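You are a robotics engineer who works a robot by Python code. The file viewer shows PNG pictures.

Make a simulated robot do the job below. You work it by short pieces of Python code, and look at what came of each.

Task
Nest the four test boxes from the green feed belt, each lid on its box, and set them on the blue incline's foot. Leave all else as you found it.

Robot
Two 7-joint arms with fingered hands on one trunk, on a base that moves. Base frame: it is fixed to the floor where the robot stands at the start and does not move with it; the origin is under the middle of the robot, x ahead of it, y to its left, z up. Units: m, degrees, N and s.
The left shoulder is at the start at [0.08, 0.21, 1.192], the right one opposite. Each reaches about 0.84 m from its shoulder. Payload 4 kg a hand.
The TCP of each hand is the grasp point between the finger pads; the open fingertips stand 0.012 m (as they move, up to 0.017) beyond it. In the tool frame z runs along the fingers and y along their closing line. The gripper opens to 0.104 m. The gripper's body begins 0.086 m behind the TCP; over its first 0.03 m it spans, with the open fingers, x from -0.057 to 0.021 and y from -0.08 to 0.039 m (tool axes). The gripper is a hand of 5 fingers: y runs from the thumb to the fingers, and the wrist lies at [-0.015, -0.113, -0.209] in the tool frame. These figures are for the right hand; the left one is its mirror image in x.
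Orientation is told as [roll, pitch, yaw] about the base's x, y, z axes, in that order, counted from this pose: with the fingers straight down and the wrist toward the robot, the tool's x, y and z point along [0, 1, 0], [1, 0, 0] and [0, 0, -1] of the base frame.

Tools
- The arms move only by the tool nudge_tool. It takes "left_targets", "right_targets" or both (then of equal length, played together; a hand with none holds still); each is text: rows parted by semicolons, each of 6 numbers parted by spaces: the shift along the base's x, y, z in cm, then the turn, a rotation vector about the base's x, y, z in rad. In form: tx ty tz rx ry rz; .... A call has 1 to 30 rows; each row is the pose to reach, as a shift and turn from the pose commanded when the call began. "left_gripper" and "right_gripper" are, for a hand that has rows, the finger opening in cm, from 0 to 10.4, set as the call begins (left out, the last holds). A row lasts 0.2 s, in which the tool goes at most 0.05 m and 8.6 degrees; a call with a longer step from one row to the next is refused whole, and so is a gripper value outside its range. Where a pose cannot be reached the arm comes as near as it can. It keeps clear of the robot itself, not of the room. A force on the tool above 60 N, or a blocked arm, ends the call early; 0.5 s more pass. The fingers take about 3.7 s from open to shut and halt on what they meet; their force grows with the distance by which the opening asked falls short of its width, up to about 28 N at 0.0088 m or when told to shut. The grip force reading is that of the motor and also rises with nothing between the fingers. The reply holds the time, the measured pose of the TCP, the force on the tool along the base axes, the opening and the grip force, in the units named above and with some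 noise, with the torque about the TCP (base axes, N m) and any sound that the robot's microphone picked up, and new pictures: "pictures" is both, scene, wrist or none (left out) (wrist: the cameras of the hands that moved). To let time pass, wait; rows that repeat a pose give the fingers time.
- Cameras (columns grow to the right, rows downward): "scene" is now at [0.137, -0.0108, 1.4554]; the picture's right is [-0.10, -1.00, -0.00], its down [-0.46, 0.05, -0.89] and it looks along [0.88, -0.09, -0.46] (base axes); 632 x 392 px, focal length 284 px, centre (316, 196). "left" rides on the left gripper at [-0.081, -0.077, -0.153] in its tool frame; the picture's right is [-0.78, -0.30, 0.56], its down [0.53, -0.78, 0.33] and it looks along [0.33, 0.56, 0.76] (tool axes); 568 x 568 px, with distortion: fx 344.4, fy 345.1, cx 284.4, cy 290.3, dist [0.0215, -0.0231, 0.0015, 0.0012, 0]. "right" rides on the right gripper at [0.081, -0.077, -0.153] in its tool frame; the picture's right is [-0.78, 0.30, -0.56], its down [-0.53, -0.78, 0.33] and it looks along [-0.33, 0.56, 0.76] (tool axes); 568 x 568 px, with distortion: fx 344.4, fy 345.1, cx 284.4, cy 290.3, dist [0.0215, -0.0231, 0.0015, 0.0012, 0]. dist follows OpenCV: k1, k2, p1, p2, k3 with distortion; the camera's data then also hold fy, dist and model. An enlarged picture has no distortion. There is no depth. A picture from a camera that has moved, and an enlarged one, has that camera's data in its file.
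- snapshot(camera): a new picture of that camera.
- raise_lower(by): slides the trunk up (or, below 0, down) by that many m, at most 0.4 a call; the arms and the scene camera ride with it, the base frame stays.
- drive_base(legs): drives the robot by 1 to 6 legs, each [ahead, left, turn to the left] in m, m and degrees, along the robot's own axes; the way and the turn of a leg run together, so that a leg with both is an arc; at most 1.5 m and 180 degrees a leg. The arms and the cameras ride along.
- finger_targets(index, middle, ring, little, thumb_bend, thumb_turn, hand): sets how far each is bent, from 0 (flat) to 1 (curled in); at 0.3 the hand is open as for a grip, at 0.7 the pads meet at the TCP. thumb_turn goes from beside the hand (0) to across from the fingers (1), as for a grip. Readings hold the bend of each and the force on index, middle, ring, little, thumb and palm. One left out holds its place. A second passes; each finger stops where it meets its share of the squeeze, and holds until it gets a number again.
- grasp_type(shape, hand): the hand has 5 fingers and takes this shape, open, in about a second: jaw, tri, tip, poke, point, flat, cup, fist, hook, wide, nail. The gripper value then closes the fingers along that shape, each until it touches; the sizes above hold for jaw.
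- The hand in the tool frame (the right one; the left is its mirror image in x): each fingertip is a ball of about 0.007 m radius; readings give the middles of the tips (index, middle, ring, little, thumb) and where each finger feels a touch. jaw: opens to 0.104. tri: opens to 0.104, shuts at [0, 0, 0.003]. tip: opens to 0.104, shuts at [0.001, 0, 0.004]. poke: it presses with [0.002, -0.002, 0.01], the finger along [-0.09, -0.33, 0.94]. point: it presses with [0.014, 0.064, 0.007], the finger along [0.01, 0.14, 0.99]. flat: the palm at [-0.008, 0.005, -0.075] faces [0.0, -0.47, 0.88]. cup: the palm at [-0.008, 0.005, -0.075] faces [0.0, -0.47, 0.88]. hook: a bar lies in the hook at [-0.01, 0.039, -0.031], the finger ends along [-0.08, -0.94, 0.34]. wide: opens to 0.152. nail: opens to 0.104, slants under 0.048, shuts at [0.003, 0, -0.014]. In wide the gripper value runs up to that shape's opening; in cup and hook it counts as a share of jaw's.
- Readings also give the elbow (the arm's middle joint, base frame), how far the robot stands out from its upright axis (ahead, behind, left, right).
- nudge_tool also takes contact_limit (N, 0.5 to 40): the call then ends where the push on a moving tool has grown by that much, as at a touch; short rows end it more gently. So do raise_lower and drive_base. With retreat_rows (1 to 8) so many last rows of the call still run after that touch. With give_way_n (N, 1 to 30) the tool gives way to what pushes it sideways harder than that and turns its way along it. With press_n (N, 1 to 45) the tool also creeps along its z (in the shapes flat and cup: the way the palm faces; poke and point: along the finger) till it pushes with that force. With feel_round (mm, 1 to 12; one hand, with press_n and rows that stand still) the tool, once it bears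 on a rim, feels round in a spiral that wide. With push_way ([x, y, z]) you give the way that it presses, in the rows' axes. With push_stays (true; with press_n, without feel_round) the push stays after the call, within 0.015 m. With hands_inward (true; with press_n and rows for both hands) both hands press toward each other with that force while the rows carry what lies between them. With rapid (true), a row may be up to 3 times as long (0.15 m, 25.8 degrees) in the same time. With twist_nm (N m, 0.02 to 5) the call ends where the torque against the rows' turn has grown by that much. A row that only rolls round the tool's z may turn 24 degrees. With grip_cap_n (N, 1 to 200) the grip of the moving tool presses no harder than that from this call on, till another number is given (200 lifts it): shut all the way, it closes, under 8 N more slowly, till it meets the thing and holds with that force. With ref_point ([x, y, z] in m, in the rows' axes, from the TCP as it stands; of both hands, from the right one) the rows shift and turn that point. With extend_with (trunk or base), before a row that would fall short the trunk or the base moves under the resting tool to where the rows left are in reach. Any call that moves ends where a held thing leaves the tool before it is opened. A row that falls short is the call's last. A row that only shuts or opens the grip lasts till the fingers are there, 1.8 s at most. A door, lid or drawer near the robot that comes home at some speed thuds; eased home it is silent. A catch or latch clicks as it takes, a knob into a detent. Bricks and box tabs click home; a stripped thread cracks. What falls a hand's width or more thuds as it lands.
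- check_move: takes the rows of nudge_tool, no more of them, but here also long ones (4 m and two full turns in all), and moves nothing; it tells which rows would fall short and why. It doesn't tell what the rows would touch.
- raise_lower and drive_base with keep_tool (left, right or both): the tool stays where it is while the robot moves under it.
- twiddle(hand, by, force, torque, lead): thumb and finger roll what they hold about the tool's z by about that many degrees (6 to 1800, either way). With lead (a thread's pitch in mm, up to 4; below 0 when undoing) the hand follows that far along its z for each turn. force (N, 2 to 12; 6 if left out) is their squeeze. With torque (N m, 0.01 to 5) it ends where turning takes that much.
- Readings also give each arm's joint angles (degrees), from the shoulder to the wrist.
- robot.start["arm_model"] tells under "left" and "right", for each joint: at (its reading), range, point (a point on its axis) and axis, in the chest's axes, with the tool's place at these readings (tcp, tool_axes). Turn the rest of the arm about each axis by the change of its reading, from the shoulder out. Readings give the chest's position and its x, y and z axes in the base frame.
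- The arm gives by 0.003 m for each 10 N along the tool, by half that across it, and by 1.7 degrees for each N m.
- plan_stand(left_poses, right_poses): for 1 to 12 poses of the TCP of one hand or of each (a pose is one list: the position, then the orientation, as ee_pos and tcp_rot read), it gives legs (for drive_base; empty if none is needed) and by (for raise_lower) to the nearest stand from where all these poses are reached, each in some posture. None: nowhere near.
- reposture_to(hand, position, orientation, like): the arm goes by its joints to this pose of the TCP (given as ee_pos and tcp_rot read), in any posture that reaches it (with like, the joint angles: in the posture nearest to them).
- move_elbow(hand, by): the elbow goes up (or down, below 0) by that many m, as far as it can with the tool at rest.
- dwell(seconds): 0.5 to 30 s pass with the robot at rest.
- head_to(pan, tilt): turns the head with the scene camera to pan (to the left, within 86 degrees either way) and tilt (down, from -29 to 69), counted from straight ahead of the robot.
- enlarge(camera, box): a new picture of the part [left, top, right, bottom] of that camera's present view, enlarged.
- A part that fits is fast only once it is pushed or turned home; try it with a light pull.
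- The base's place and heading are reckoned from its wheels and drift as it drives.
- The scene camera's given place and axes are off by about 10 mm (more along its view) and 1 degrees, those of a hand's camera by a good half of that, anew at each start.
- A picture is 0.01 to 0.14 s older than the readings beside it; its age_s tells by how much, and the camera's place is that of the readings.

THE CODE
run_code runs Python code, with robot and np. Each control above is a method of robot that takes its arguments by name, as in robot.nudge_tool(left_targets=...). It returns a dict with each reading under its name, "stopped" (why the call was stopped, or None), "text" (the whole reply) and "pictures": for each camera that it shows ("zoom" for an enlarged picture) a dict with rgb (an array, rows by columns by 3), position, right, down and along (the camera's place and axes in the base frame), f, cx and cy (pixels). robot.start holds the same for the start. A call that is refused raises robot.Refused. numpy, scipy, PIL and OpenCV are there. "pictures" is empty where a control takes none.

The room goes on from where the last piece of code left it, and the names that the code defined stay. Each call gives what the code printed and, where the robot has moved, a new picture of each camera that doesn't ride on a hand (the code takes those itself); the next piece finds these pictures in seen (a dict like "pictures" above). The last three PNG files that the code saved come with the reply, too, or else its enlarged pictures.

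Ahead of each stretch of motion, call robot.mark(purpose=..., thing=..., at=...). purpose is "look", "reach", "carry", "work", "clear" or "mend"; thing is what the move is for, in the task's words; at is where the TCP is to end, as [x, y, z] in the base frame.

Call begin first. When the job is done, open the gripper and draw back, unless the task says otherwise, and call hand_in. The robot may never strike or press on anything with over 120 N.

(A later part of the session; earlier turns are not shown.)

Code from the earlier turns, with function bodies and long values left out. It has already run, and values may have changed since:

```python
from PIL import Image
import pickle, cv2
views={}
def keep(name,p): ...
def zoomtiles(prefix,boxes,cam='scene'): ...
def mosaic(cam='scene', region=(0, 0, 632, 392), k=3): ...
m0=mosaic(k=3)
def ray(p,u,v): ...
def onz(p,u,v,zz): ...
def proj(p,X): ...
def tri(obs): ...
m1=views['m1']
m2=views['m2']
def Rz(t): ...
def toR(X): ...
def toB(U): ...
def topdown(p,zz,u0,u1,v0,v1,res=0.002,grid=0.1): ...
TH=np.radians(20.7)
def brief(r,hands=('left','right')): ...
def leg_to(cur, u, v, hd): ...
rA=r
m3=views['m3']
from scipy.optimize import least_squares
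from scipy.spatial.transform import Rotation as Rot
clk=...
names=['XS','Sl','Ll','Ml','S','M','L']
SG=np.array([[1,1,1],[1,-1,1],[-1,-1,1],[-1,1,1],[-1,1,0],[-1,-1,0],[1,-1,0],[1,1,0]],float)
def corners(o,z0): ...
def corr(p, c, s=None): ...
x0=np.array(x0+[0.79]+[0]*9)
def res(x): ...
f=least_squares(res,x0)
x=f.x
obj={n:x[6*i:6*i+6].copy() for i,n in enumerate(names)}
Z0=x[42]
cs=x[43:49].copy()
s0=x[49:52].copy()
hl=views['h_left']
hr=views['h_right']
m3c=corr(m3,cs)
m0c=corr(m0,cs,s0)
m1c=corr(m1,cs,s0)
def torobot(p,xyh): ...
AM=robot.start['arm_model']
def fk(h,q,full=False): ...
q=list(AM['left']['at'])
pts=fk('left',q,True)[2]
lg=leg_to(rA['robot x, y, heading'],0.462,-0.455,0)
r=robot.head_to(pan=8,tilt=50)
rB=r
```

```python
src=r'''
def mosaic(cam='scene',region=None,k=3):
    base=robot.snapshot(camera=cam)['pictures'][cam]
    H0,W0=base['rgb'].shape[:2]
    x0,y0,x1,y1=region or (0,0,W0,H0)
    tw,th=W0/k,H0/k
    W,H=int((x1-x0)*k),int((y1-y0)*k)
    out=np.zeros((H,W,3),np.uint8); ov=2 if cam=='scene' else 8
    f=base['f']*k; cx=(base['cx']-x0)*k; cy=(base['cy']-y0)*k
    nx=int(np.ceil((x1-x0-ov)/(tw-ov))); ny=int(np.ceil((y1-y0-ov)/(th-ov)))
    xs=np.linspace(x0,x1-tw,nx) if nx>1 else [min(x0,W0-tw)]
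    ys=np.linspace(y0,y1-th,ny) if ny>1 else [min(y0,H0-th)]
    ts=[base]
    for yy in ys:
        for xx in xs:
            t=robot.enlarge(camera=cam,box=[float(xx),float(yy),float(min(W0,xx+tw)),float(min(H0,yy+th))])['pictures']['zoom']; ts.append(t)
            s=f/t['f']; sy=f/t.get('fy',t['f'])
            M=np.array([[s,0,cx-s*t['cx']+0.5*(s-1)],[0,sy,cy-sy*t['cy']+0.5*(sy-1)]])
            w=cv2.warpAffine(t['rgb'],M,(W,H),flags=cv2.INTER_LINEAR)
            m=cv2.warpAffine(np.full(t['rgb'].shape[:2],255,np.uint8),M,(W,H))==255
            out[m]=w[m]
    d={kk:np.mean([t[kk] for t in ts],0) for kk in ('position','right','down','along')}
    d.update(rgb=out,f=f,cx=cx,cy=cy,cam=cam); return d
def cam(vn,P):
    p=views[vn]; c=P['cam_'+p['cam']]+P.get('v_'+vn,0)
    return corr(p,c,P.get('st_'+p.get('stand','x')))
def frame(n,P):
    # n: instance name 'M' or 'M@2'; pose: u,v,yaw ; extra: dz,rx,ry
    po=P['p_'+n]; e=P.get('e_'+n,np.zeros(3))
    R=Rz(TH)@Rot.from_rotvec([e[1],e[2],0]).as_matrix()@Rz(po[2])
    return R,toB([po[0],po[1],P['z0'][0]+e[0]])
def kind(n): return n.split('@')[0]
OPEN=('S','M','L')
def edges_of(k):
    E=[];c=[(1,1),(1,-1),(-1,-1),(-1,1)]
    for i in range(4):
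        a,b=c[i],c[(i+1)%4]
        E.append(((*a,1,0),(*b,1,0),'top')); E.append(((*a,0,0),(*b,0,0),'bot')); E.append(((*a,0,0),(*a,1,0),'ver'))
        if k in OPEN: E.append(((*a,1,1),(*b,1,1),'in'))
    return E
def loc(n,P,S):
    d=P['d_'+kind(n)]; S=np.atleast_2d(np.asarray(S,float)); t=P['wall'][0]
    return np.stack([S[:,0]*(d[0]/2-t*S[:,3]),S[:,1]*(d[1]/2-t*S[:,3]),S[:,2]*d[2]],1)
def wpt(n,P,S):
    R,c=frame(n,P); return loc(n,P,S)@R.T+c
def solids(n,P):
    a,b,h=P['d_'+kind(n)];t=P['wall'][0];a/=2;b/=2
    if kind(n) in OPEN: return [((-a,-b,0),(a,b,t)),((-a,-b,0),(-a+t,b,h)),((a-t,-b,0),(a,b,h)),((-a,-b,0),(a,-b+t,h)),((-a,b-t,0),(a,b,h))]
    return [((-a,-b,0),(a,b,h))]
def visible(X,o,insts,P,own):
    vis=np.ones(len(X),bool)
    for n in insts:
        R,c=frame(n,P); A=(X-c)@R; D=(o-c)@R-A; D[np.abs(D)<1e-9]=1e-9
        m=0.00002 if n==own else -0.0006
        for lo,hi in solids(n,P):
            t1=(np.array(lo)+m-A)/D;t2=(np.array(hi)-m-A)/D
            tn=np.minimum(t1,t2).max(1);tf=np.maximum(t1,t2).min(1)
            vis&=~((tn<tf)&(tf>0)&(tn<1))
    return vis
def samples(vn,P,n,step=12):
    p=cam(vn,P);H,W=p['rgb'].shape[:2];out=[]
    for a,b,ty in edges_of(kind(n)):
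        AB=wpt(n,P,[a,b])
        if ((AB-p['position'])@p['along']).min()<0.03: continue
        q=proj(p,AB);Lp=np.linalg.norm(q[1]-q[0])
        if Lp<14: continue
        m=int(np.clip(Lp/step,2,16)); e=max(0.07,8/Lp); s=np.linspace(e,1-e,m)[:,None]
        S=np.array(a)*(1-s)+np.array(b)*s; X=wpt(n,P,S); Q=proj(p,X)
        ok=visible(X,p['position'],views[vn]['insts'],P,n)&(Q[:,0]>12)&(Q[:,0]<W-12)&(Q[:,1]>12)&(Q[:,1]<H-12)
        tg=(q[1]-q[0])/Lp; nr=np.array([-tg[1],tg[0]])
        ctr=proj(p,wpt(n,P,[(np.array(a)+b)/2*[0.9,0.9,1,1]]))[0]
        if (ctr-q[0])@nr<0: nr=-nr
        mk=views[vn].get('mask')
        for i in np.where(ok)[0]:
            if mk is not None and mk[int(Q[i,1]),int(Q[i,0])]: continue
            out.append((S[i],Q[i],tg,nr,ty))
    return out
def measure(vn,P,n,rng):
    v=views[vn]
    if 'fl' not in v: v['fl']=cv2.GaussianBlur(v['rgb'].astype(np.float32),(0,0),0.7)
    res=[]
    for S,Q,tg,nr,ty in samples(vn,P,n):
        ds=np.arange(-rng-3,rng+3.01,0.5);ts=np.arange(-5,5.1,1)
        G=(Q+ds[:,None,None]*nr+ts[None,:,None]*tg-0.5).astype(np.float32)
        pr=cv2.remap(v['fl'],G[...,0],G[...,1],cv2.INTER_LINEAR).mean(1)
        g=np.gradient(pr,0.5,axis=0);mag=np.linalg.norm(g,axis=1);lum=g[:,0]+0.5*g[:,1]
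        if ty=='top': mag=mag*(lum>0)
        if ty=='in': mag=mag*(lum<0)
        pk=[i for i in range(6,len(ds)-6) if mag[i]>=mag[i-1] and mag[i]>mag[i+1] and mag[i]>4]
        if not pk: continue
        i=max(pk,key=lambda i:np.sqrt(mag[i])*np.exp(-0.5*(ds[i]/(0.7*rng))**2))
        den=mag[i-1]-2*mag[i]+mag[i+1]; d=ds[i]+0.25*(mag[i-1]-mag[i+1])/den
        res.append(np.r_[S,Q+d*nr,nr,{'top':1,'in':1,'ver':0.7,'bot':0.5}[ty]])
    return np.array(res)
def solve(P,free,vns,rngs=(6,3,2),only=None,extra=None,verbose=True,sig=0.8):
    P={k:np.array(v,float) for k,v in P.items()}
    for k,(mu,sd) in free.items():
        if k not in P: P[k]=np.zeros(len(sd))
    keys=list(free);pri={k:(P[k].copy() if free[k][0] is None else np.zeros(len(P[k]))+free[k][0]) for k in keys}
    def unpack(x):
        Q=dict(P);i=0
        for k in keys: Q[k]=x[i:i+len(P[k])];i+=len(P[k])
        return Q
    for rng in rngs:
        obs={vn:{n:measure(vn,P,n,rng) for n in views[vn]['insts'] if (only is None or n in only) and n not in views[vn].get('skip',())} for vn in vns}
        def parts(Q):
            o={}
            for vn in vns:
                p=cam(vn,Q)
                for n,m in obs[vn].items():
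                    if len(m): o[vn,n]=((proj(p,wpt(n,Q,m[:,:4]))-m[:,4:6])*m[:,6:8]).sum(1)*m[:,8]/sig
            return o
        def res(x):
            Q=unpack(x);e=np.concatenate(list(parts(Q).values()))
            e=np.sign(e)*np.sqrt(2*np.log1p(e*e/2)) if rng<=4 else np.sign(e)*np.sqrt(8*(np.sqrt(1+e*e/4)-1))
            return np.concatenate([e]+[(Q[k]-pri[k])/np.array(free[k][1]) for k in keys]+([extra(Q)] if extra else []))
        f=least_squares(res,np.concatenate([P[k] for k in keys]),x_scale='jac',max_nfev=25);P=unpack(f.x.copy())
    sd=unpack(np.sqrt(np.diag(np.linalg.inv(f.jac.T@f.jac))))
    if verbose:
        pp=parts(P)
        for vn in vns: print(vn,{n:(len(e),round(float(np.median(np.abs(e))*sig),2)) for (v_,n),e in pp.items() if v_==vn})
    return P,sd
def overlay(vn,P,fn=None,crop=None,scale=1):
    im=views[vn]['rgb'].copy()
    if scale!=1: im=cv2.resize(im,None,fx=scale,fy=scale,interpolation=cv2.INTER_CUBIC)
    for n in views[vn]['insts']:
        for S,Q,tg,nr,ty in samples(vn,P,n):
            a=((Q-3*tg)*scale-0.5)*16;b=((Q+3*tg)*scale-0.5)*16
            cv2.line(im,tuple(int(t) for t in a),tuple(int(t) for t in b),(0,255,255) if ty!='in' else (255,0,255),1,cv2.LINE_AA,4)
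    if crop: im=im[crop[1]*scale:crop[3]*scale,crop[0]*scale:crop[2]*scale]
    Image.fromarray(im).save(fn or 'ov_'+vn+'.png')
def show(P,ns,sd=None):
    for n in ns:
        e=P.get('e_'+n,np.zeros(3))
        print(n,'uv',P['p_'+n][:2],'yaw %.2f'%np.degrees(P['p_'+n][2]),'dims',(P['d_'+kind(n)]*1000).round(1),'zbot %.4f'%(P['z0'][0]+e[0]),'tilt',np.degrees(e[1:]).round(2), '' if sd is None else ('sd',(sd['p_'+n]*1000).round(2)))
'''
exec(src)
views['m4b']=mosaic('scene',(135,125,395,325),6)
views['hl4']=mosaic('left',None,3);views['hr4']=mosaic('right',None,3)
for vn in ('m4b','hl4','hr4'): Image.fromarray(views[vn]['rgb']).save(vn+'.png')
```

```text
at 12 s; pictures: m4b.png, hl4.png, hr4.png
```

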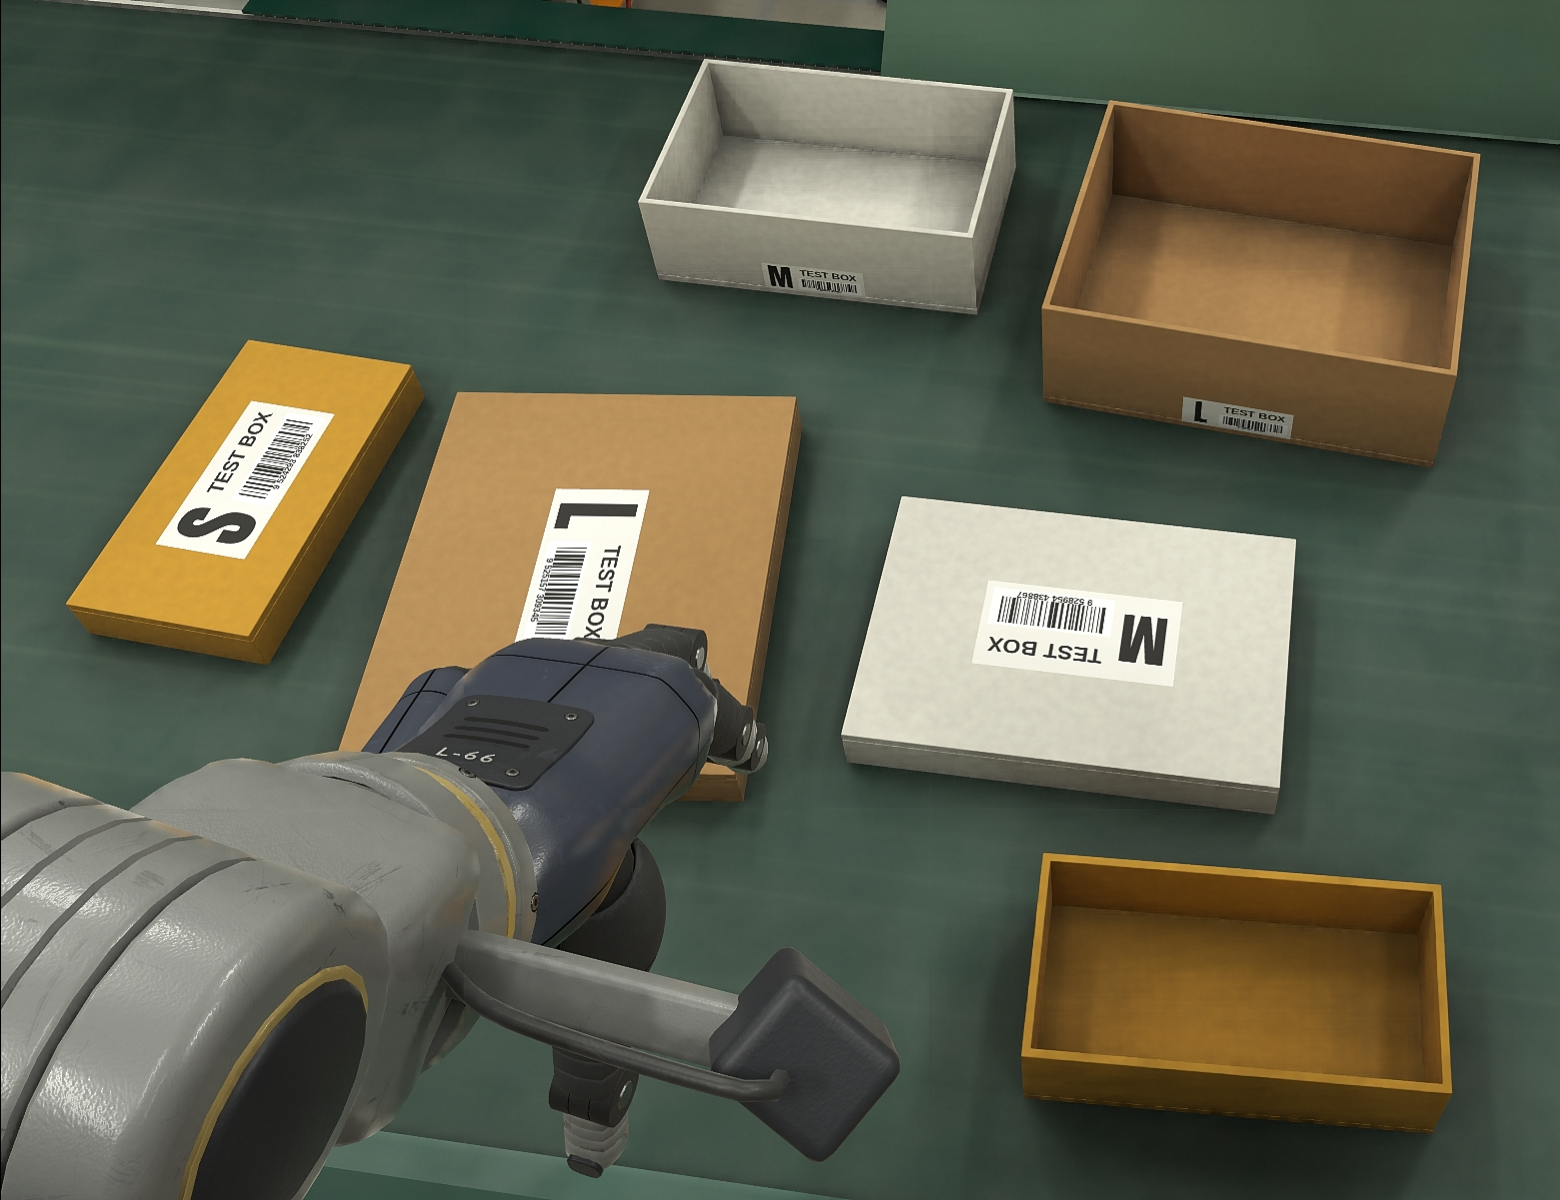

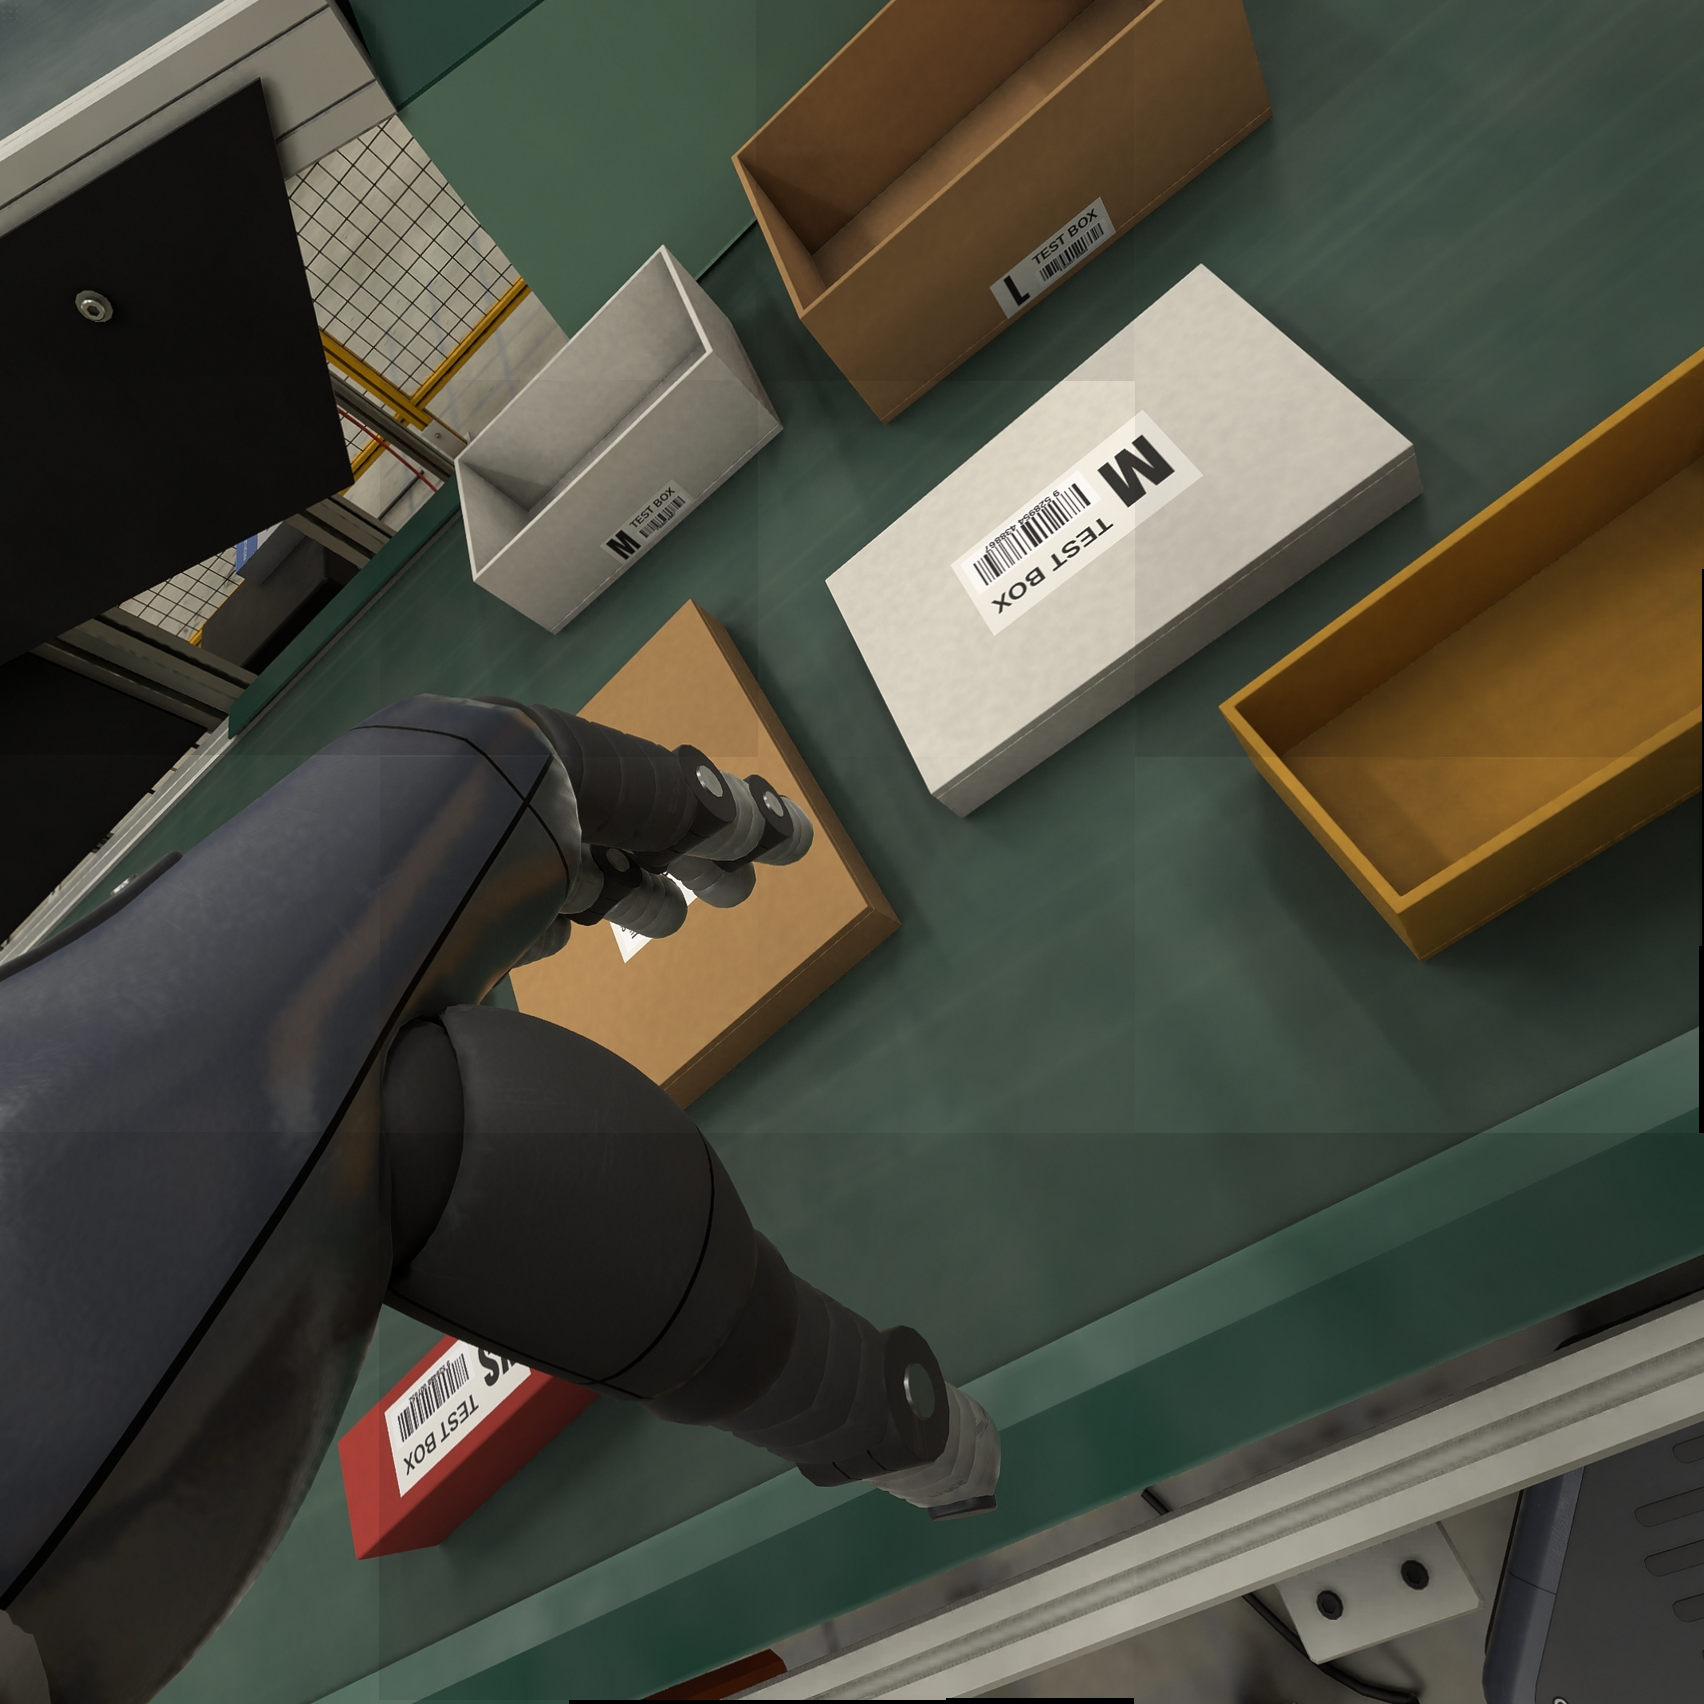

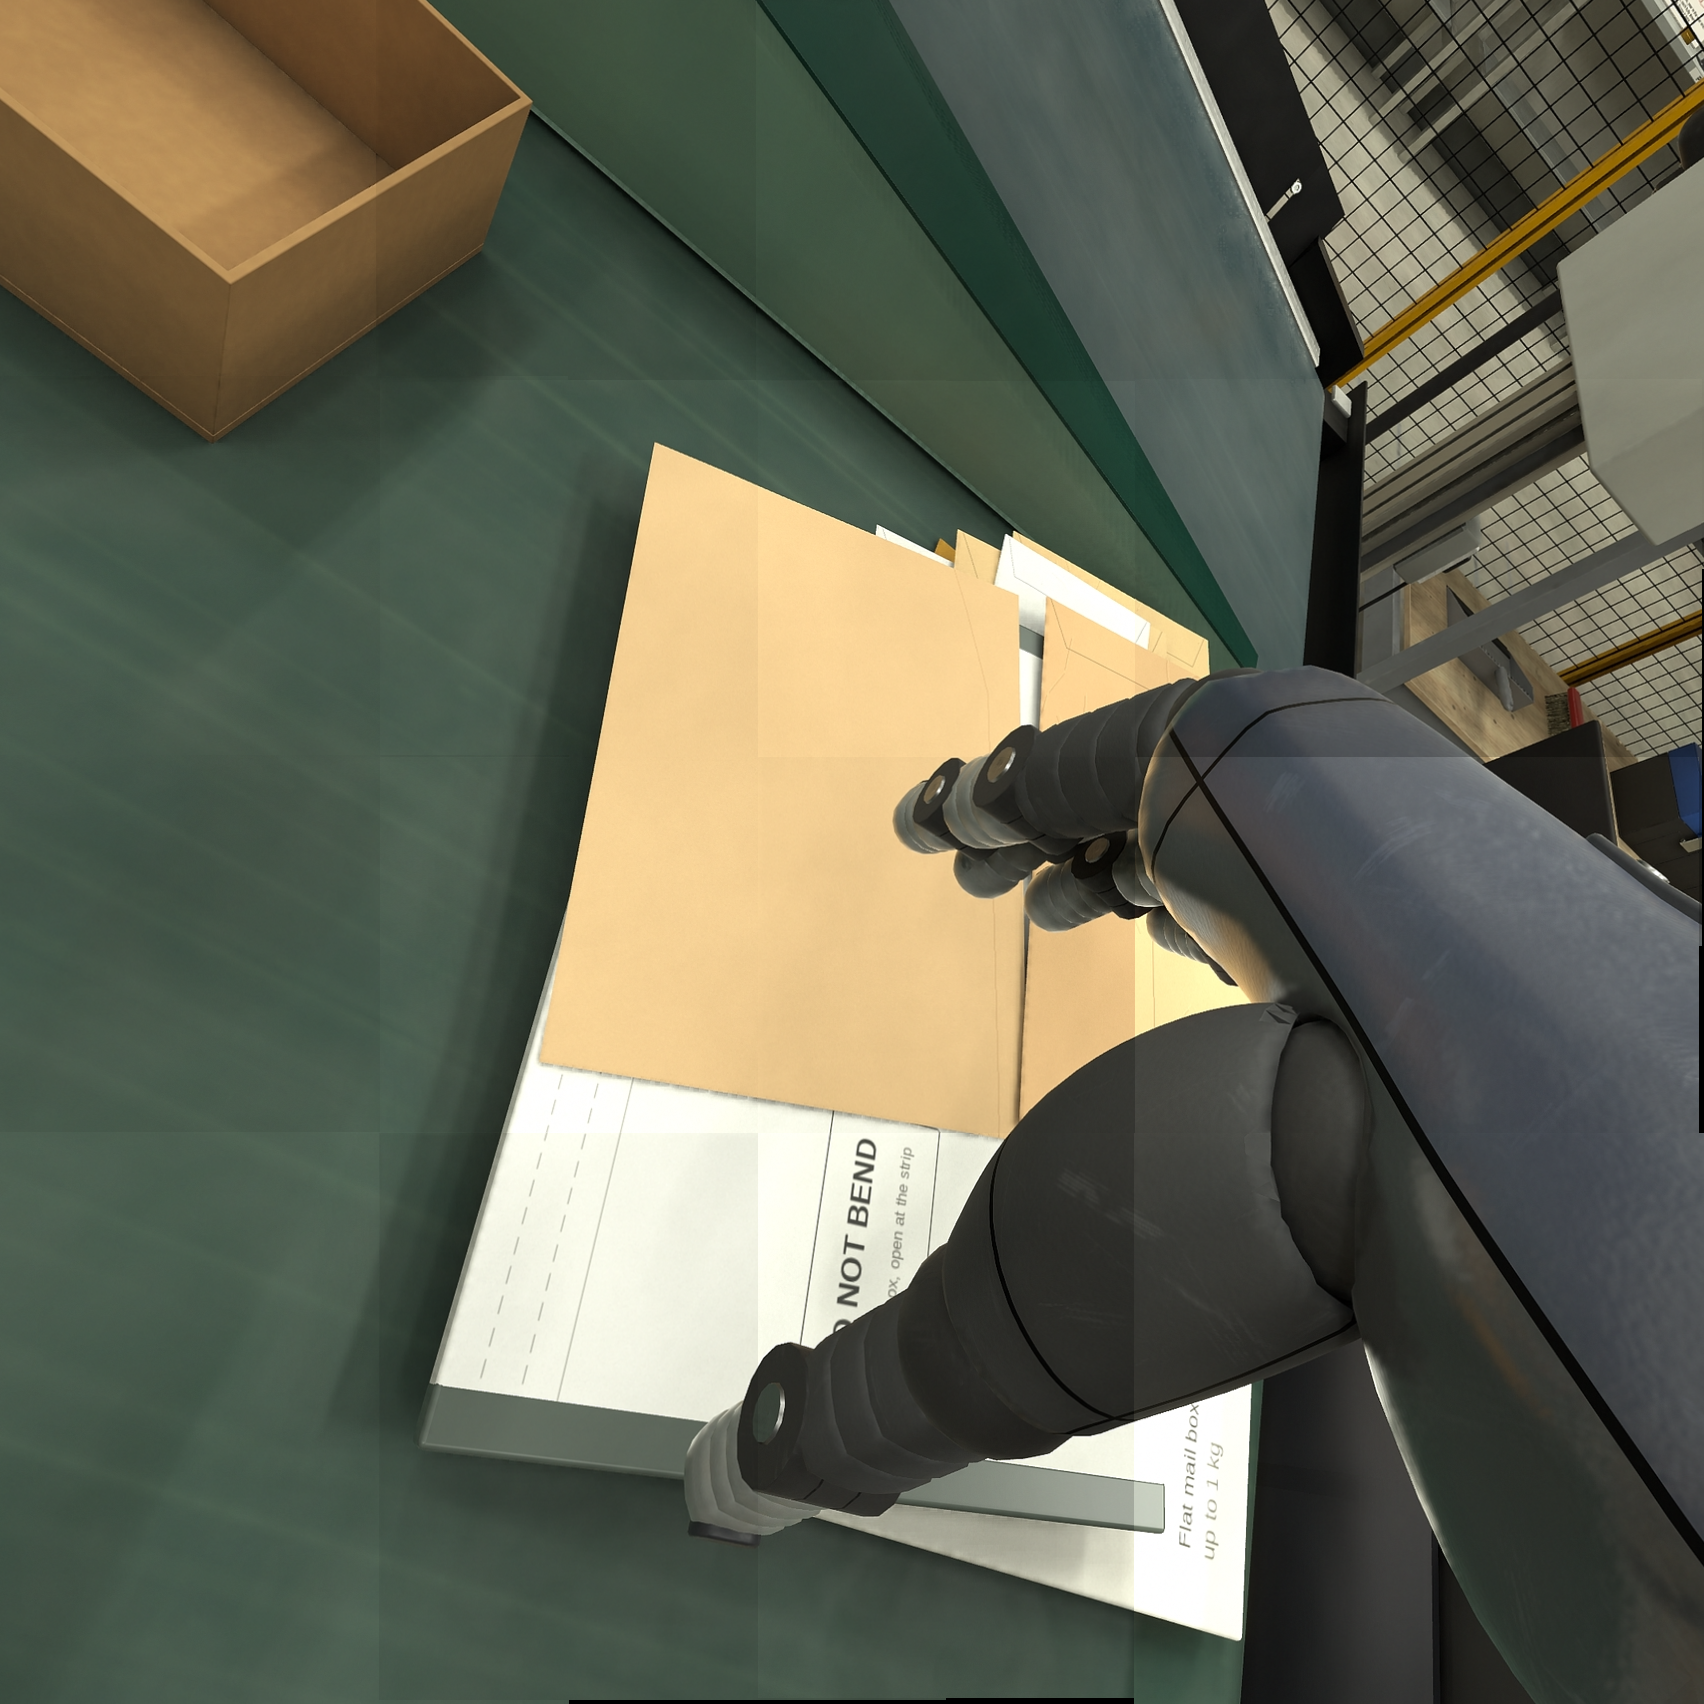

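```python
R0=np.array([[0,1,0],[1,0,0],[0,0,-1]],float).T
def toolR(r,h): return Rot.from_euler('xyz',r[h+'_tcp_rot'],degrees=True).as_matrix()@R0
def tips(r,h): return np.array(r[h+'_fingertips'])@toolR(r,h).T+r[h+'_ee_pos']
clk['m4b']={'M':[(705,58),(1013,90),(974,238),(639,202),(659,279),(977,315)],
'L':[(1109,100),(1480,154),(1456,376),(1042,307),(1044,402),(1432,466)],
'Sl':[(248,339),(412,365),(251,638),(66,603),(89,632),(268,665)],
'Ll':[(457,392),(796,396),None,None,None,(742,801)],
'Ml':[(902,496),(1296,539),(1280,788),(841,733),(846,762),(1274,814)],
'S':[(1044,853),(1441,884),(1452,1093),(1021,1056),(1024,1098),(1433,1133)]}
clk['hl4']={'M':[(454,460),(663,244),(713,350),(474,584),(555,635),(783,428)],
'L':[(731,157),None,None,(803,319),(886,423),(1272,115)],
'Ll':[None,(691,598),(872,906),None,None,(901,926)],
'Ml':[(825,581),(1201,263),(1413,443),(930,795),(964,817),(1422,493)],
'S':[(1219,707),None,None,(1398,913),(1422,961)],
'XS':[(338,1442),None,None,(357,1560),(438,1546)]}
clk['hr4']={'L':[None,(532,101),(231,284),None,None,(213,443),(483,250)]}
for vn in ('m0b','m3b','m0','m1','m2','m3','m4'): views[vn]['cam']='scene'
for vn in ('m0b','m0','m1','m2'): views[vn]['stand']='0'
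views['m3b']['stand']='3';views['m3']['stand']='3'
for vn in clk: views[vn]['insts']=list(names)
views['m4b']['skip']=['XS'];views['hl4']['skip']=['Sl']
def polymask(vn,polys):
    m=np.zeros(views[vn]['rgb'].shape[:2],np.uint8)
    for pl in polys: cv2.fillPoly(m,[np.array(pl,np.int32)],1)
    views[vn]['mask']=m
polymask('m4b',[[(0,740),(340,735),(400,660),(520,620),(710,610),(785,740),(770,780),(700,790),(680,920),(920,1000),(900,1200),(0,1200)]])
polymask('hl4',[[(0,930),(400,680),(560,690),(720,735),(820,800),(820,870),(700,940),(530,1000),(680,1090),(780,1240),(1020,1400),(1000,1530),(700,1480),(580,1400),(400,1320),(300,1560),(0,1700)]])
P={'z0':[Z0],'wall':[0.003],'cam_scene':cs*0,'cam_left':np.zeros(6),'cam_right':np.zeros(6),'st_0':np.zeros(3),'st_3':np.zeros(3)}
for n in names: P['p_'+n]=obj[n][:3];P['d_'+n]=obj[n][3:]
P={k:np.array(v,float) for k,v in P.items()}
FREE={'z0':(None,[1]),'cam_scene':(0,[0.012]*3+[0.008,0.008,0.015]),'cam_left':(0,[0.007]*3+[0.004,0.004,0.008]),'cam_right':(0,[0.007]*3+[0.004,0.004,0.008]),'st_0':(0,[0.01,0.01,0.012]),'st_3':(0,[0.007,0.007,0.008])}
for n in names: FREE['p_'+n]=(None,[1,1,1]);FREE['d_'+n]=(None,[1,1,1])
for vn in clk: FREE['v_'+vn]=(0,[0.0007]*3+[0.0004]*3);P['v_'+vn]=np.zeros(6)
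tipobs=[('hl4',tips(rB,'left')[[0,1,2,4]],[(778,828),(719,872),(651,902),(950,1452)]),('hr4',tips(rB,'right')[[0,1,2,4]],[(929,817),(989,862),(1061,895),(733,1485)])]
def tipres(Q): return np.concatenate([((proj(cam(vn,Q),X)-q)/np.array([5,5,5,9])[:,None]).ravel() for vn,X,q in tipobs])
SG4=np.c_[SG,np.zeros(8)]
def clickfit(P,free,clk,extra=None):
    keys=list(free);P=dict(P)
    for k,(mu,sd) in free.items():
        if k not in P: P[k]=np.zeros(len(sd))
    pri={k:(P[k].copy() if free[k][0] is None else 0*P[k]) for k in keys}
    def unpack(x):
        Q=dict(P);i=0
        for k in keys: Q[k]=x[i:i+len(P[k])];i+=len(P[k])
        return Q
    def res(x):
        Q=unpack(x);out=[]
        for vn in clk:
            p=cam(vn,Q)
            for n,cl in clk[vn].items():
                q=proj(p,wpt(n,Q,SG4)); out+=[q[j]-k for j,k in enumerate(cl) if k]
        return np.concatenate(out+[(Q[k]-pri[k])/np.array(free[k][1]) for k in keys]+([extra(Q)] if extra else []))
    f=least_squares(res,np.concatenate([P[k] for k in keys]),x_scale='jac');print('rms',np.std(f.fun));return unpack(f.x)
P=clickfit(P,FREE,clk,tipres)
FREE['wall']=(None,[0.001])
P,sd=solve(P,FREE,list(clk),rngs=(3,2),extra=tipres)
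show(P,names,sd)
for k in P:
    if k[:2] not in('p_','d_'): print(k,P[k],sd[k])
print(tipres(P))
overlay('m4b',P)
```

```text
rms 0.674356818191316
m3b {'XS': (70, 0.09), 'Sl': (77, 0.05), 'Ll': (99, 0.05), 'Ml': (62, 0.06), 'S': (127, 0.08), 'M': (125, 0.07), 'L': (124, 0.08)}
m0b {'XS': (74, 0.07), 'Sl': (84, 0.06), 'Ll': (100, 0.04), 'Ml': (78, 0.03), 'S': (127, 0.02), 'M': (125, 0.12), 'L': (139, 0.07)}
m4b {'Sl': (96, 0.03), 'Ll': (59, 0.05), 'Ml': (84, 0.03), 'S': (149, 0.05), 'M': (155, 0.05), 'L': (156, 0.04)}
hl4 {'XS': (45, 0.16), 'Ll': (63, 0.07), 'Ml': (87, 0.06), 'S': (112, 0.08), 'M': (151, 0.08), 'L': (108, 0.07)}
hr4 {'L': (92, 0.09)}
XS uv [ 0.8119 -0.0622] yaw 13.10 dims [ 42.  126.5  32.2] zbot 0.7964 tilt [0. 0.] ('sd', array([1.29, 1.79, 2.26]))
Sl uv [ 0.9972 -0.0185] yaw -1.86 dims [149.3  80.8  21.7] zbot 0.7964 tilt [0. 0.] ('sd', array([1.89, 1.8 , 1.96]))
Ll uv [ 0.9757 -0.1778] yaw 8.26 dims [189.6 153.2  21.6] zbot 0.7964 tilt [0. 0.] ('sd', array([1.62, 1.26, 1.81]))
Ml uv [ 0.9769 -0.3859] yaw 1.51 dims [117.1 169.4  21.6] zbot 0.7964 tilt [0. 0.] ('sd', array([1.41, 0.65, 1.85]))
S uv [ 0.8404 -0.4631] yaw 4.25 dims [ 72.4 140.8  40.7] zbot 0.7964 tilt [0. 0.] ('sd', array([0.89, 0.62, 1.81]))
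M uv [ 1.2169 -0.2244] yaw 0.65 dims [108.6 160.9  51.8] zbot 0.7964 tilt [0. 0.] ('sd', array([2.43, 1.02, 1.87]))
L uv [ 1.1811 -0.4416] yaw -3.31 dims [145.  181.2  62.9] zbot 0.7964 tilt [0. 0.] ('sd', array([2.11, 0.62, 1.78]))
z0 [0.7964] [0.0019]
wall [0.0029] [0.]
cam_scene [-0.0014 -0.004  -0.014   0.0054 -0.0084  0.0288] [0.0007 0.0015 0.0012 0.0011 0.0008 0.0013]
cam_left [ 0.0048  0.0047 -0.0007  0.0027 -0.0025  0.0023] [0.0013 0.001  0.0015 0.0007 0.0007 0.0014]
cam_right [-0.0043 -0.0102 -0.0023 -0.0004 -0.0005  0.0125] [0.0017 0.002  0.002  0.0008 0.0006 0.0014]
st_0 [-0.0028 -0.0063  0.0116] [0.0022 0.0014 0.0011]
st_3 [0.0024 0.0003 0.005 ] [0.0017 0.0009 0.001 ]
v_m3b [ 0.      0.0001 -0.0001  0.     -0.0001 -0.    ] [0.0004 0.0006 0.0006 0.0004 0.0003 0.0004]
v_m0b [ 0.0001  0.0001 -0.0003  0.     -0.0001 -0.    ] [0.0005 0.0007 0.0006 0.0004 0.0003 0.0004]
v_m4b [-0.0001 -0.0002  0.0003  0.      0.0001  0.0001] [0.0005 0.0007 0.0006 0.0004 0.0004 0.0004]
v_hl4 [ 0.  0. -0.  0. -0.  0.] [0.0007 0.0007 0.0007 0.0004 0.0004 0.0004]
v_hr4 [-0.     -0.0001 -0.     -0.     -0.      0.    ] [0.0007 0.0007 0.0007 0.0004 0.0004 0.0004]
[-0.053   0.5985 -0.2215 -0.3313  0.3941 -0.6452 -0.3479  0.246  -0.711   0.3069  0.4449 -0.3378 -0.4901  0.6668  1.0394 -0.33  ]
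at 12 s; pictures: ov_m4b.png
```

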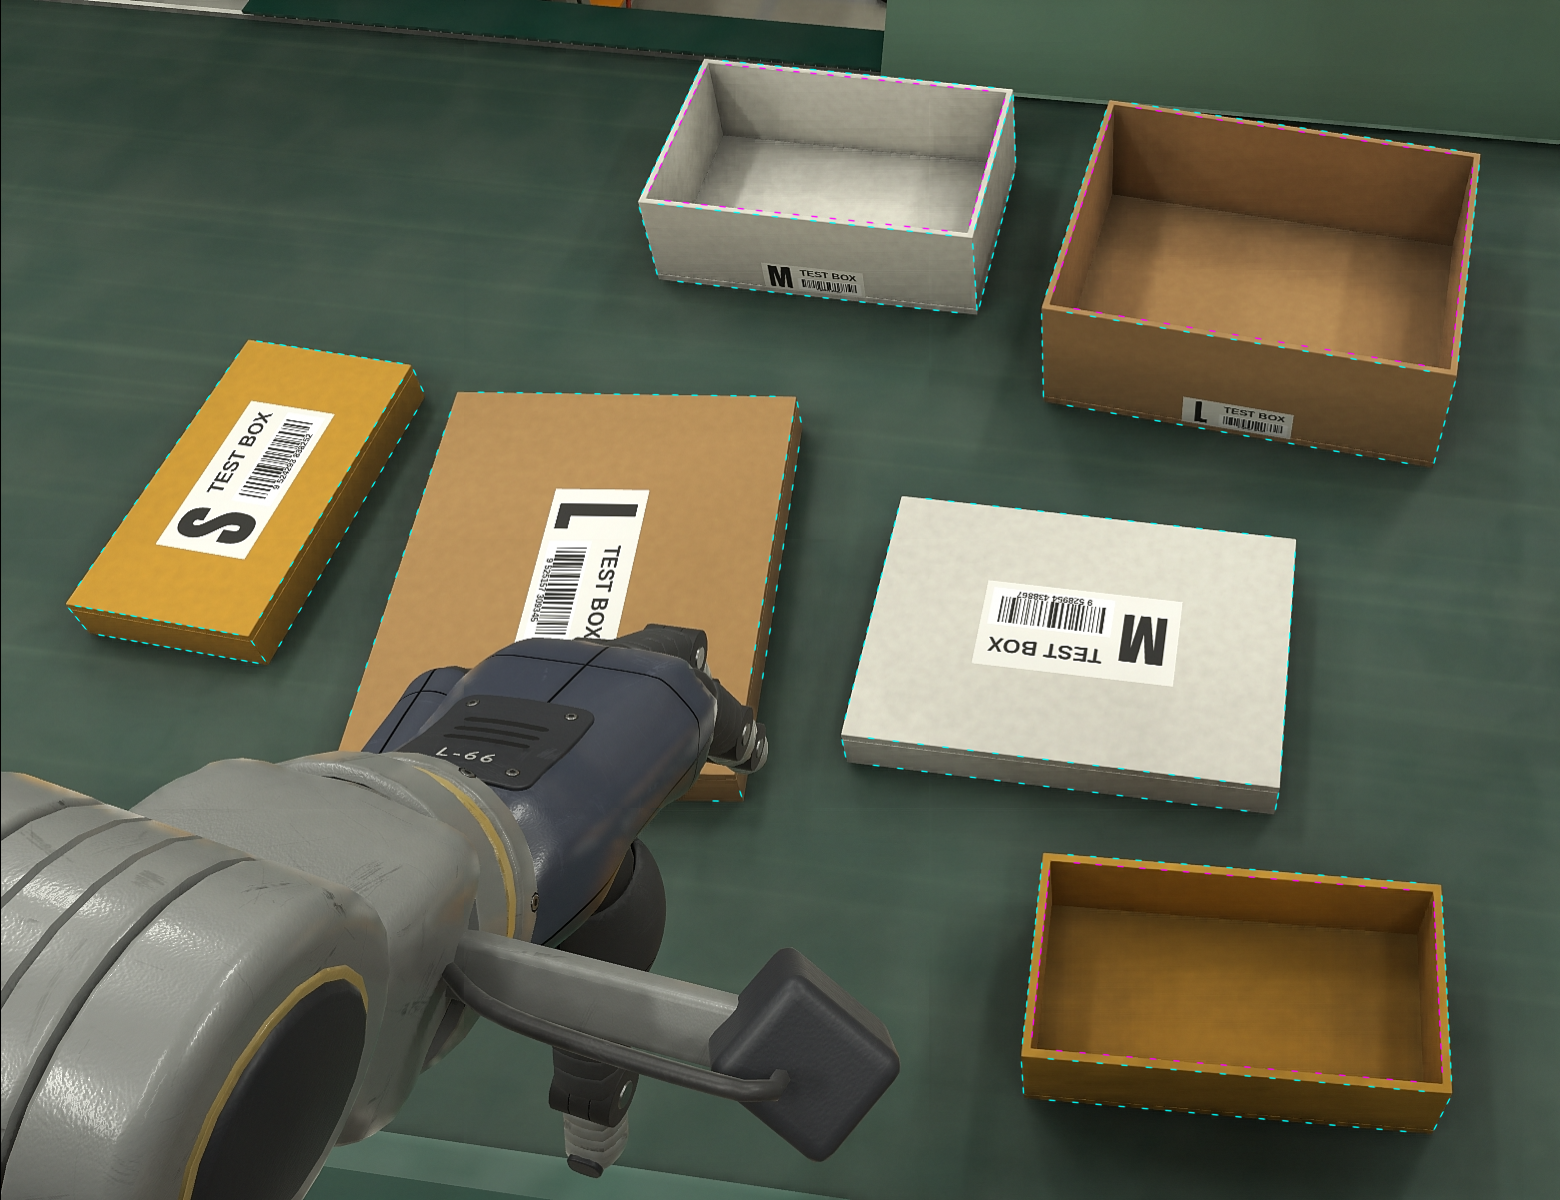

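```python
from scipy.interpolate import PchipInterpolator, CubicSpline
from scipy.spatial.transform import Slerp
last=rB
def ori(yaw=0,pitch=0,roll=0):
    # room-frame attitude (deg) -> tool matrix in the base frame
    return Rz(TH)@Rot.from_euler('xyz',[roll,pitch,yaw],degrees=True).as_matrix()@R0
def pose(h,r=None):
    r=r or last; return np.array(r[h+'_ee_pos']),toolR(r,h)
def rowtxt(p0,A0,Ps,As):
    return '; '.join(' '.join('%.4f'%t for t in np.r_[(p-p0)*100,Rot.from_matrix(A@A0.T).as_rotvec()]) for p,A in zip(Ps,As))
def smooth_path(pts,rad=0.04):
    pts=[np.array(p,float) for p in pts];out=[pts[0]]
    for i in range(1,len(pts)-1):
        a,b,c=pts[i-1:i+2];la,lc=np.linalg.norm(a-b),np.linalg.norm(c-b)
        p=b+(a-b)/la*min(rad,la*(0.7 if i==1 else 0.5));q=b+(c-b)/lc*min(rad,lc*(0.7 if i==len(pts)-2 else 0.5))
        out+=[(1-t)**2*p+2*t*(1-t)*b+t*t*q for t in np.linspace(0,1,12)]
    out=np.array(out+[pts[-1]]);s=np.r_[0,np.cumsum(np.linalg.norm(np.diff(out,axis=0),axis=1))]
    return out,s
def ease(n):
    t=(np.arange(n)+0.5)/n; w=np.minimum(1,np.minimum(t,1-t)/0.3); w=np.sin(w*np.pi/2); return np.cumsum(w)/w.sum()
def plan(h,vias,A1=None,step=0.04,astep=7,rad=0.04,turn=(0,1),n=None,start=None):
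    p0,A0=start or pose(h);A1=A0 if A1 is None else A1
    pts,s=smooth_path([p0]+[toB(v) for v in vias],rad)
    sl=Slerp([0,1],Rot.from_matrix([A0,A1]))
    for m in ([n] if n else range(1,90)):
        e=np.clip(ease(m),0,1);Ps=np.stack([np.interp(e*s[-1],s,pts[:,i]) for i in range(3)],1)
        w=np.clip((e-turn[0])/(turn[1]-turn[0]),0,1);As=sl(w).as_matrix()
        ang=np.degrees(Rot.from_matrix(A1@A0.T).magnitude())
        if np.diff(np.r_[0,e]).max()*s[-1]<=step and np.diff(np.r_[0,w]).max()*ang<=astep: break
    return rowtxt(p0,A0,Ps,As),Ps,As
def go(h,vias,A1=None,grip=None,step=0.04,astep=7,rad=0.04,turn=(0,1),n=None,hold=0,check=True,**kw):
    global last
    txt,Ps,As=plan(h,vias,A1,step,astep,rad,turn,n)
    txt+=('; '+txt.split('; ')[-1])*hold
    if check:
        c=robot.check_move(**{h+'_targets':txt})['text']
        if 'every row' not in c: print('NOT MOVED:',c);raise RuntimeError('out of reach')
    a={h+'_targets':txt}
    if grip is not None: a[h+'_gripper']=grip
    last=robot.nudge_tool(**a,**kw);brief(last,[h]);return last
def region(p,X,m=12):
    q=proj(p,X);H,W=p['rgb'].shape[:2]
    return (max(0,int(q[:,0].min()-m)),max(0,int(q[:,1].min()-m)),min(W,int(q[:,0].max()+m)),min(H,int(q[:,1].max()+m)))
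def automask(vn):
    # dark grey/blue parts of the robot
    im=cv2.GaussianBlur(views[vn]['rgb'],(0,0),1.5).astype(int);R_,G_,B_=im[...,0],im[...,1],im[...,2]
    m=((G_-R_<7)&(R_-B_<14)&(G_<105))|(B_>G_+4)
    m=cv2.morphologyEx(m.astype(np.uint8),cv2.MORPH_OPEN,np.ones((9,9),np.uint8))
    views[vn]['mask']=cv2.dilate(m,np.ones((21,21),np.uint8))
def grab(vn,c,insts,reg=None,k=None):
    views[vn]=mosaic(c,reg,k or (6 if c=='scene' else 3));views[vn]['insts']=list(insts);views[vn]['r']={k_:v for k_,v in last.items() if k_!='pictures'};automask(vn)
pM=P['p_M']
robot.mark(purpose='reach',thing='test box M',at=toB([pM[0],pM[1],0.845]).tolist())
last=robot.grasp_type(shape='wide',hand='left');print(last['left_bend'],last['left_fingertips'],last['left_finger_gap'])
grab('hlw','left',names)
go('left',[[pM[0]-0.02,pM[1],0.93],[pM[0],pM[1],0.885]],ori(np.degrees(pM[2])),grip=13.0)
print(last['left_bend'],last['left_fingertips'],last['left_finger_gap'])
grab('hl5','left',names);grab('m5b','scene',names,(90,110,395,325))
Image.fromarray(views['hlw']['rgb']).resize((852,852)).save('hlw.png');overlay('hl5',P);overlay('m5b',P)
```

```text
[0.15, 0.18, 0.14, 0.04, 0.0, 1.0] [[-0.0066, 0.082, -0.0145], [0.011, 0.0795, -0.0111], [0.0283, 0.0822, -0.016], [0.0448, 0.0739, -0.0342], [-0.0009, -0.0828, -0.0155]] 0.151
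t 17.5 stopped: None base [0.595, -0.2639, 21.0] chest [0.5973, -0.2618, 1.1915]
left pos [1.2167, 0.2201, 0.8854] room [ 1.216  -0.2242  0.8854] rot [0.0, 0.2, 21.5] F [-0.1, 0.3, 0.5] T [-0.01, 0.0, 0.03] gap 0.1307 grip 0.1 ff [0.1, 0.0, 0.0, 0.1, 0.0, 0.0] elbow(room) [ 0.8042 -0.2277  1.0465] q [3.6, 64.9, -1.5, 30.9, 3.1, -58.7, -2.7]
   left joints allow a turn about the tool's z of : [30.0, -40.0]
[0.23, 0.23, 0.21, 0.15, 0.0, 1.0] [[-0.0065, 0.0722, -0.0051], [0.011, 0.072, -0.0041], [0.0276, 0.0727, -0.0076], [0.0425, 0.0681, -0.0271], [0.0003, -0.0718, -0.0064]] 0.1307
at 18 s; pictures: scene, hlw.png, ov_hl5.png, ov_m5b.png
```

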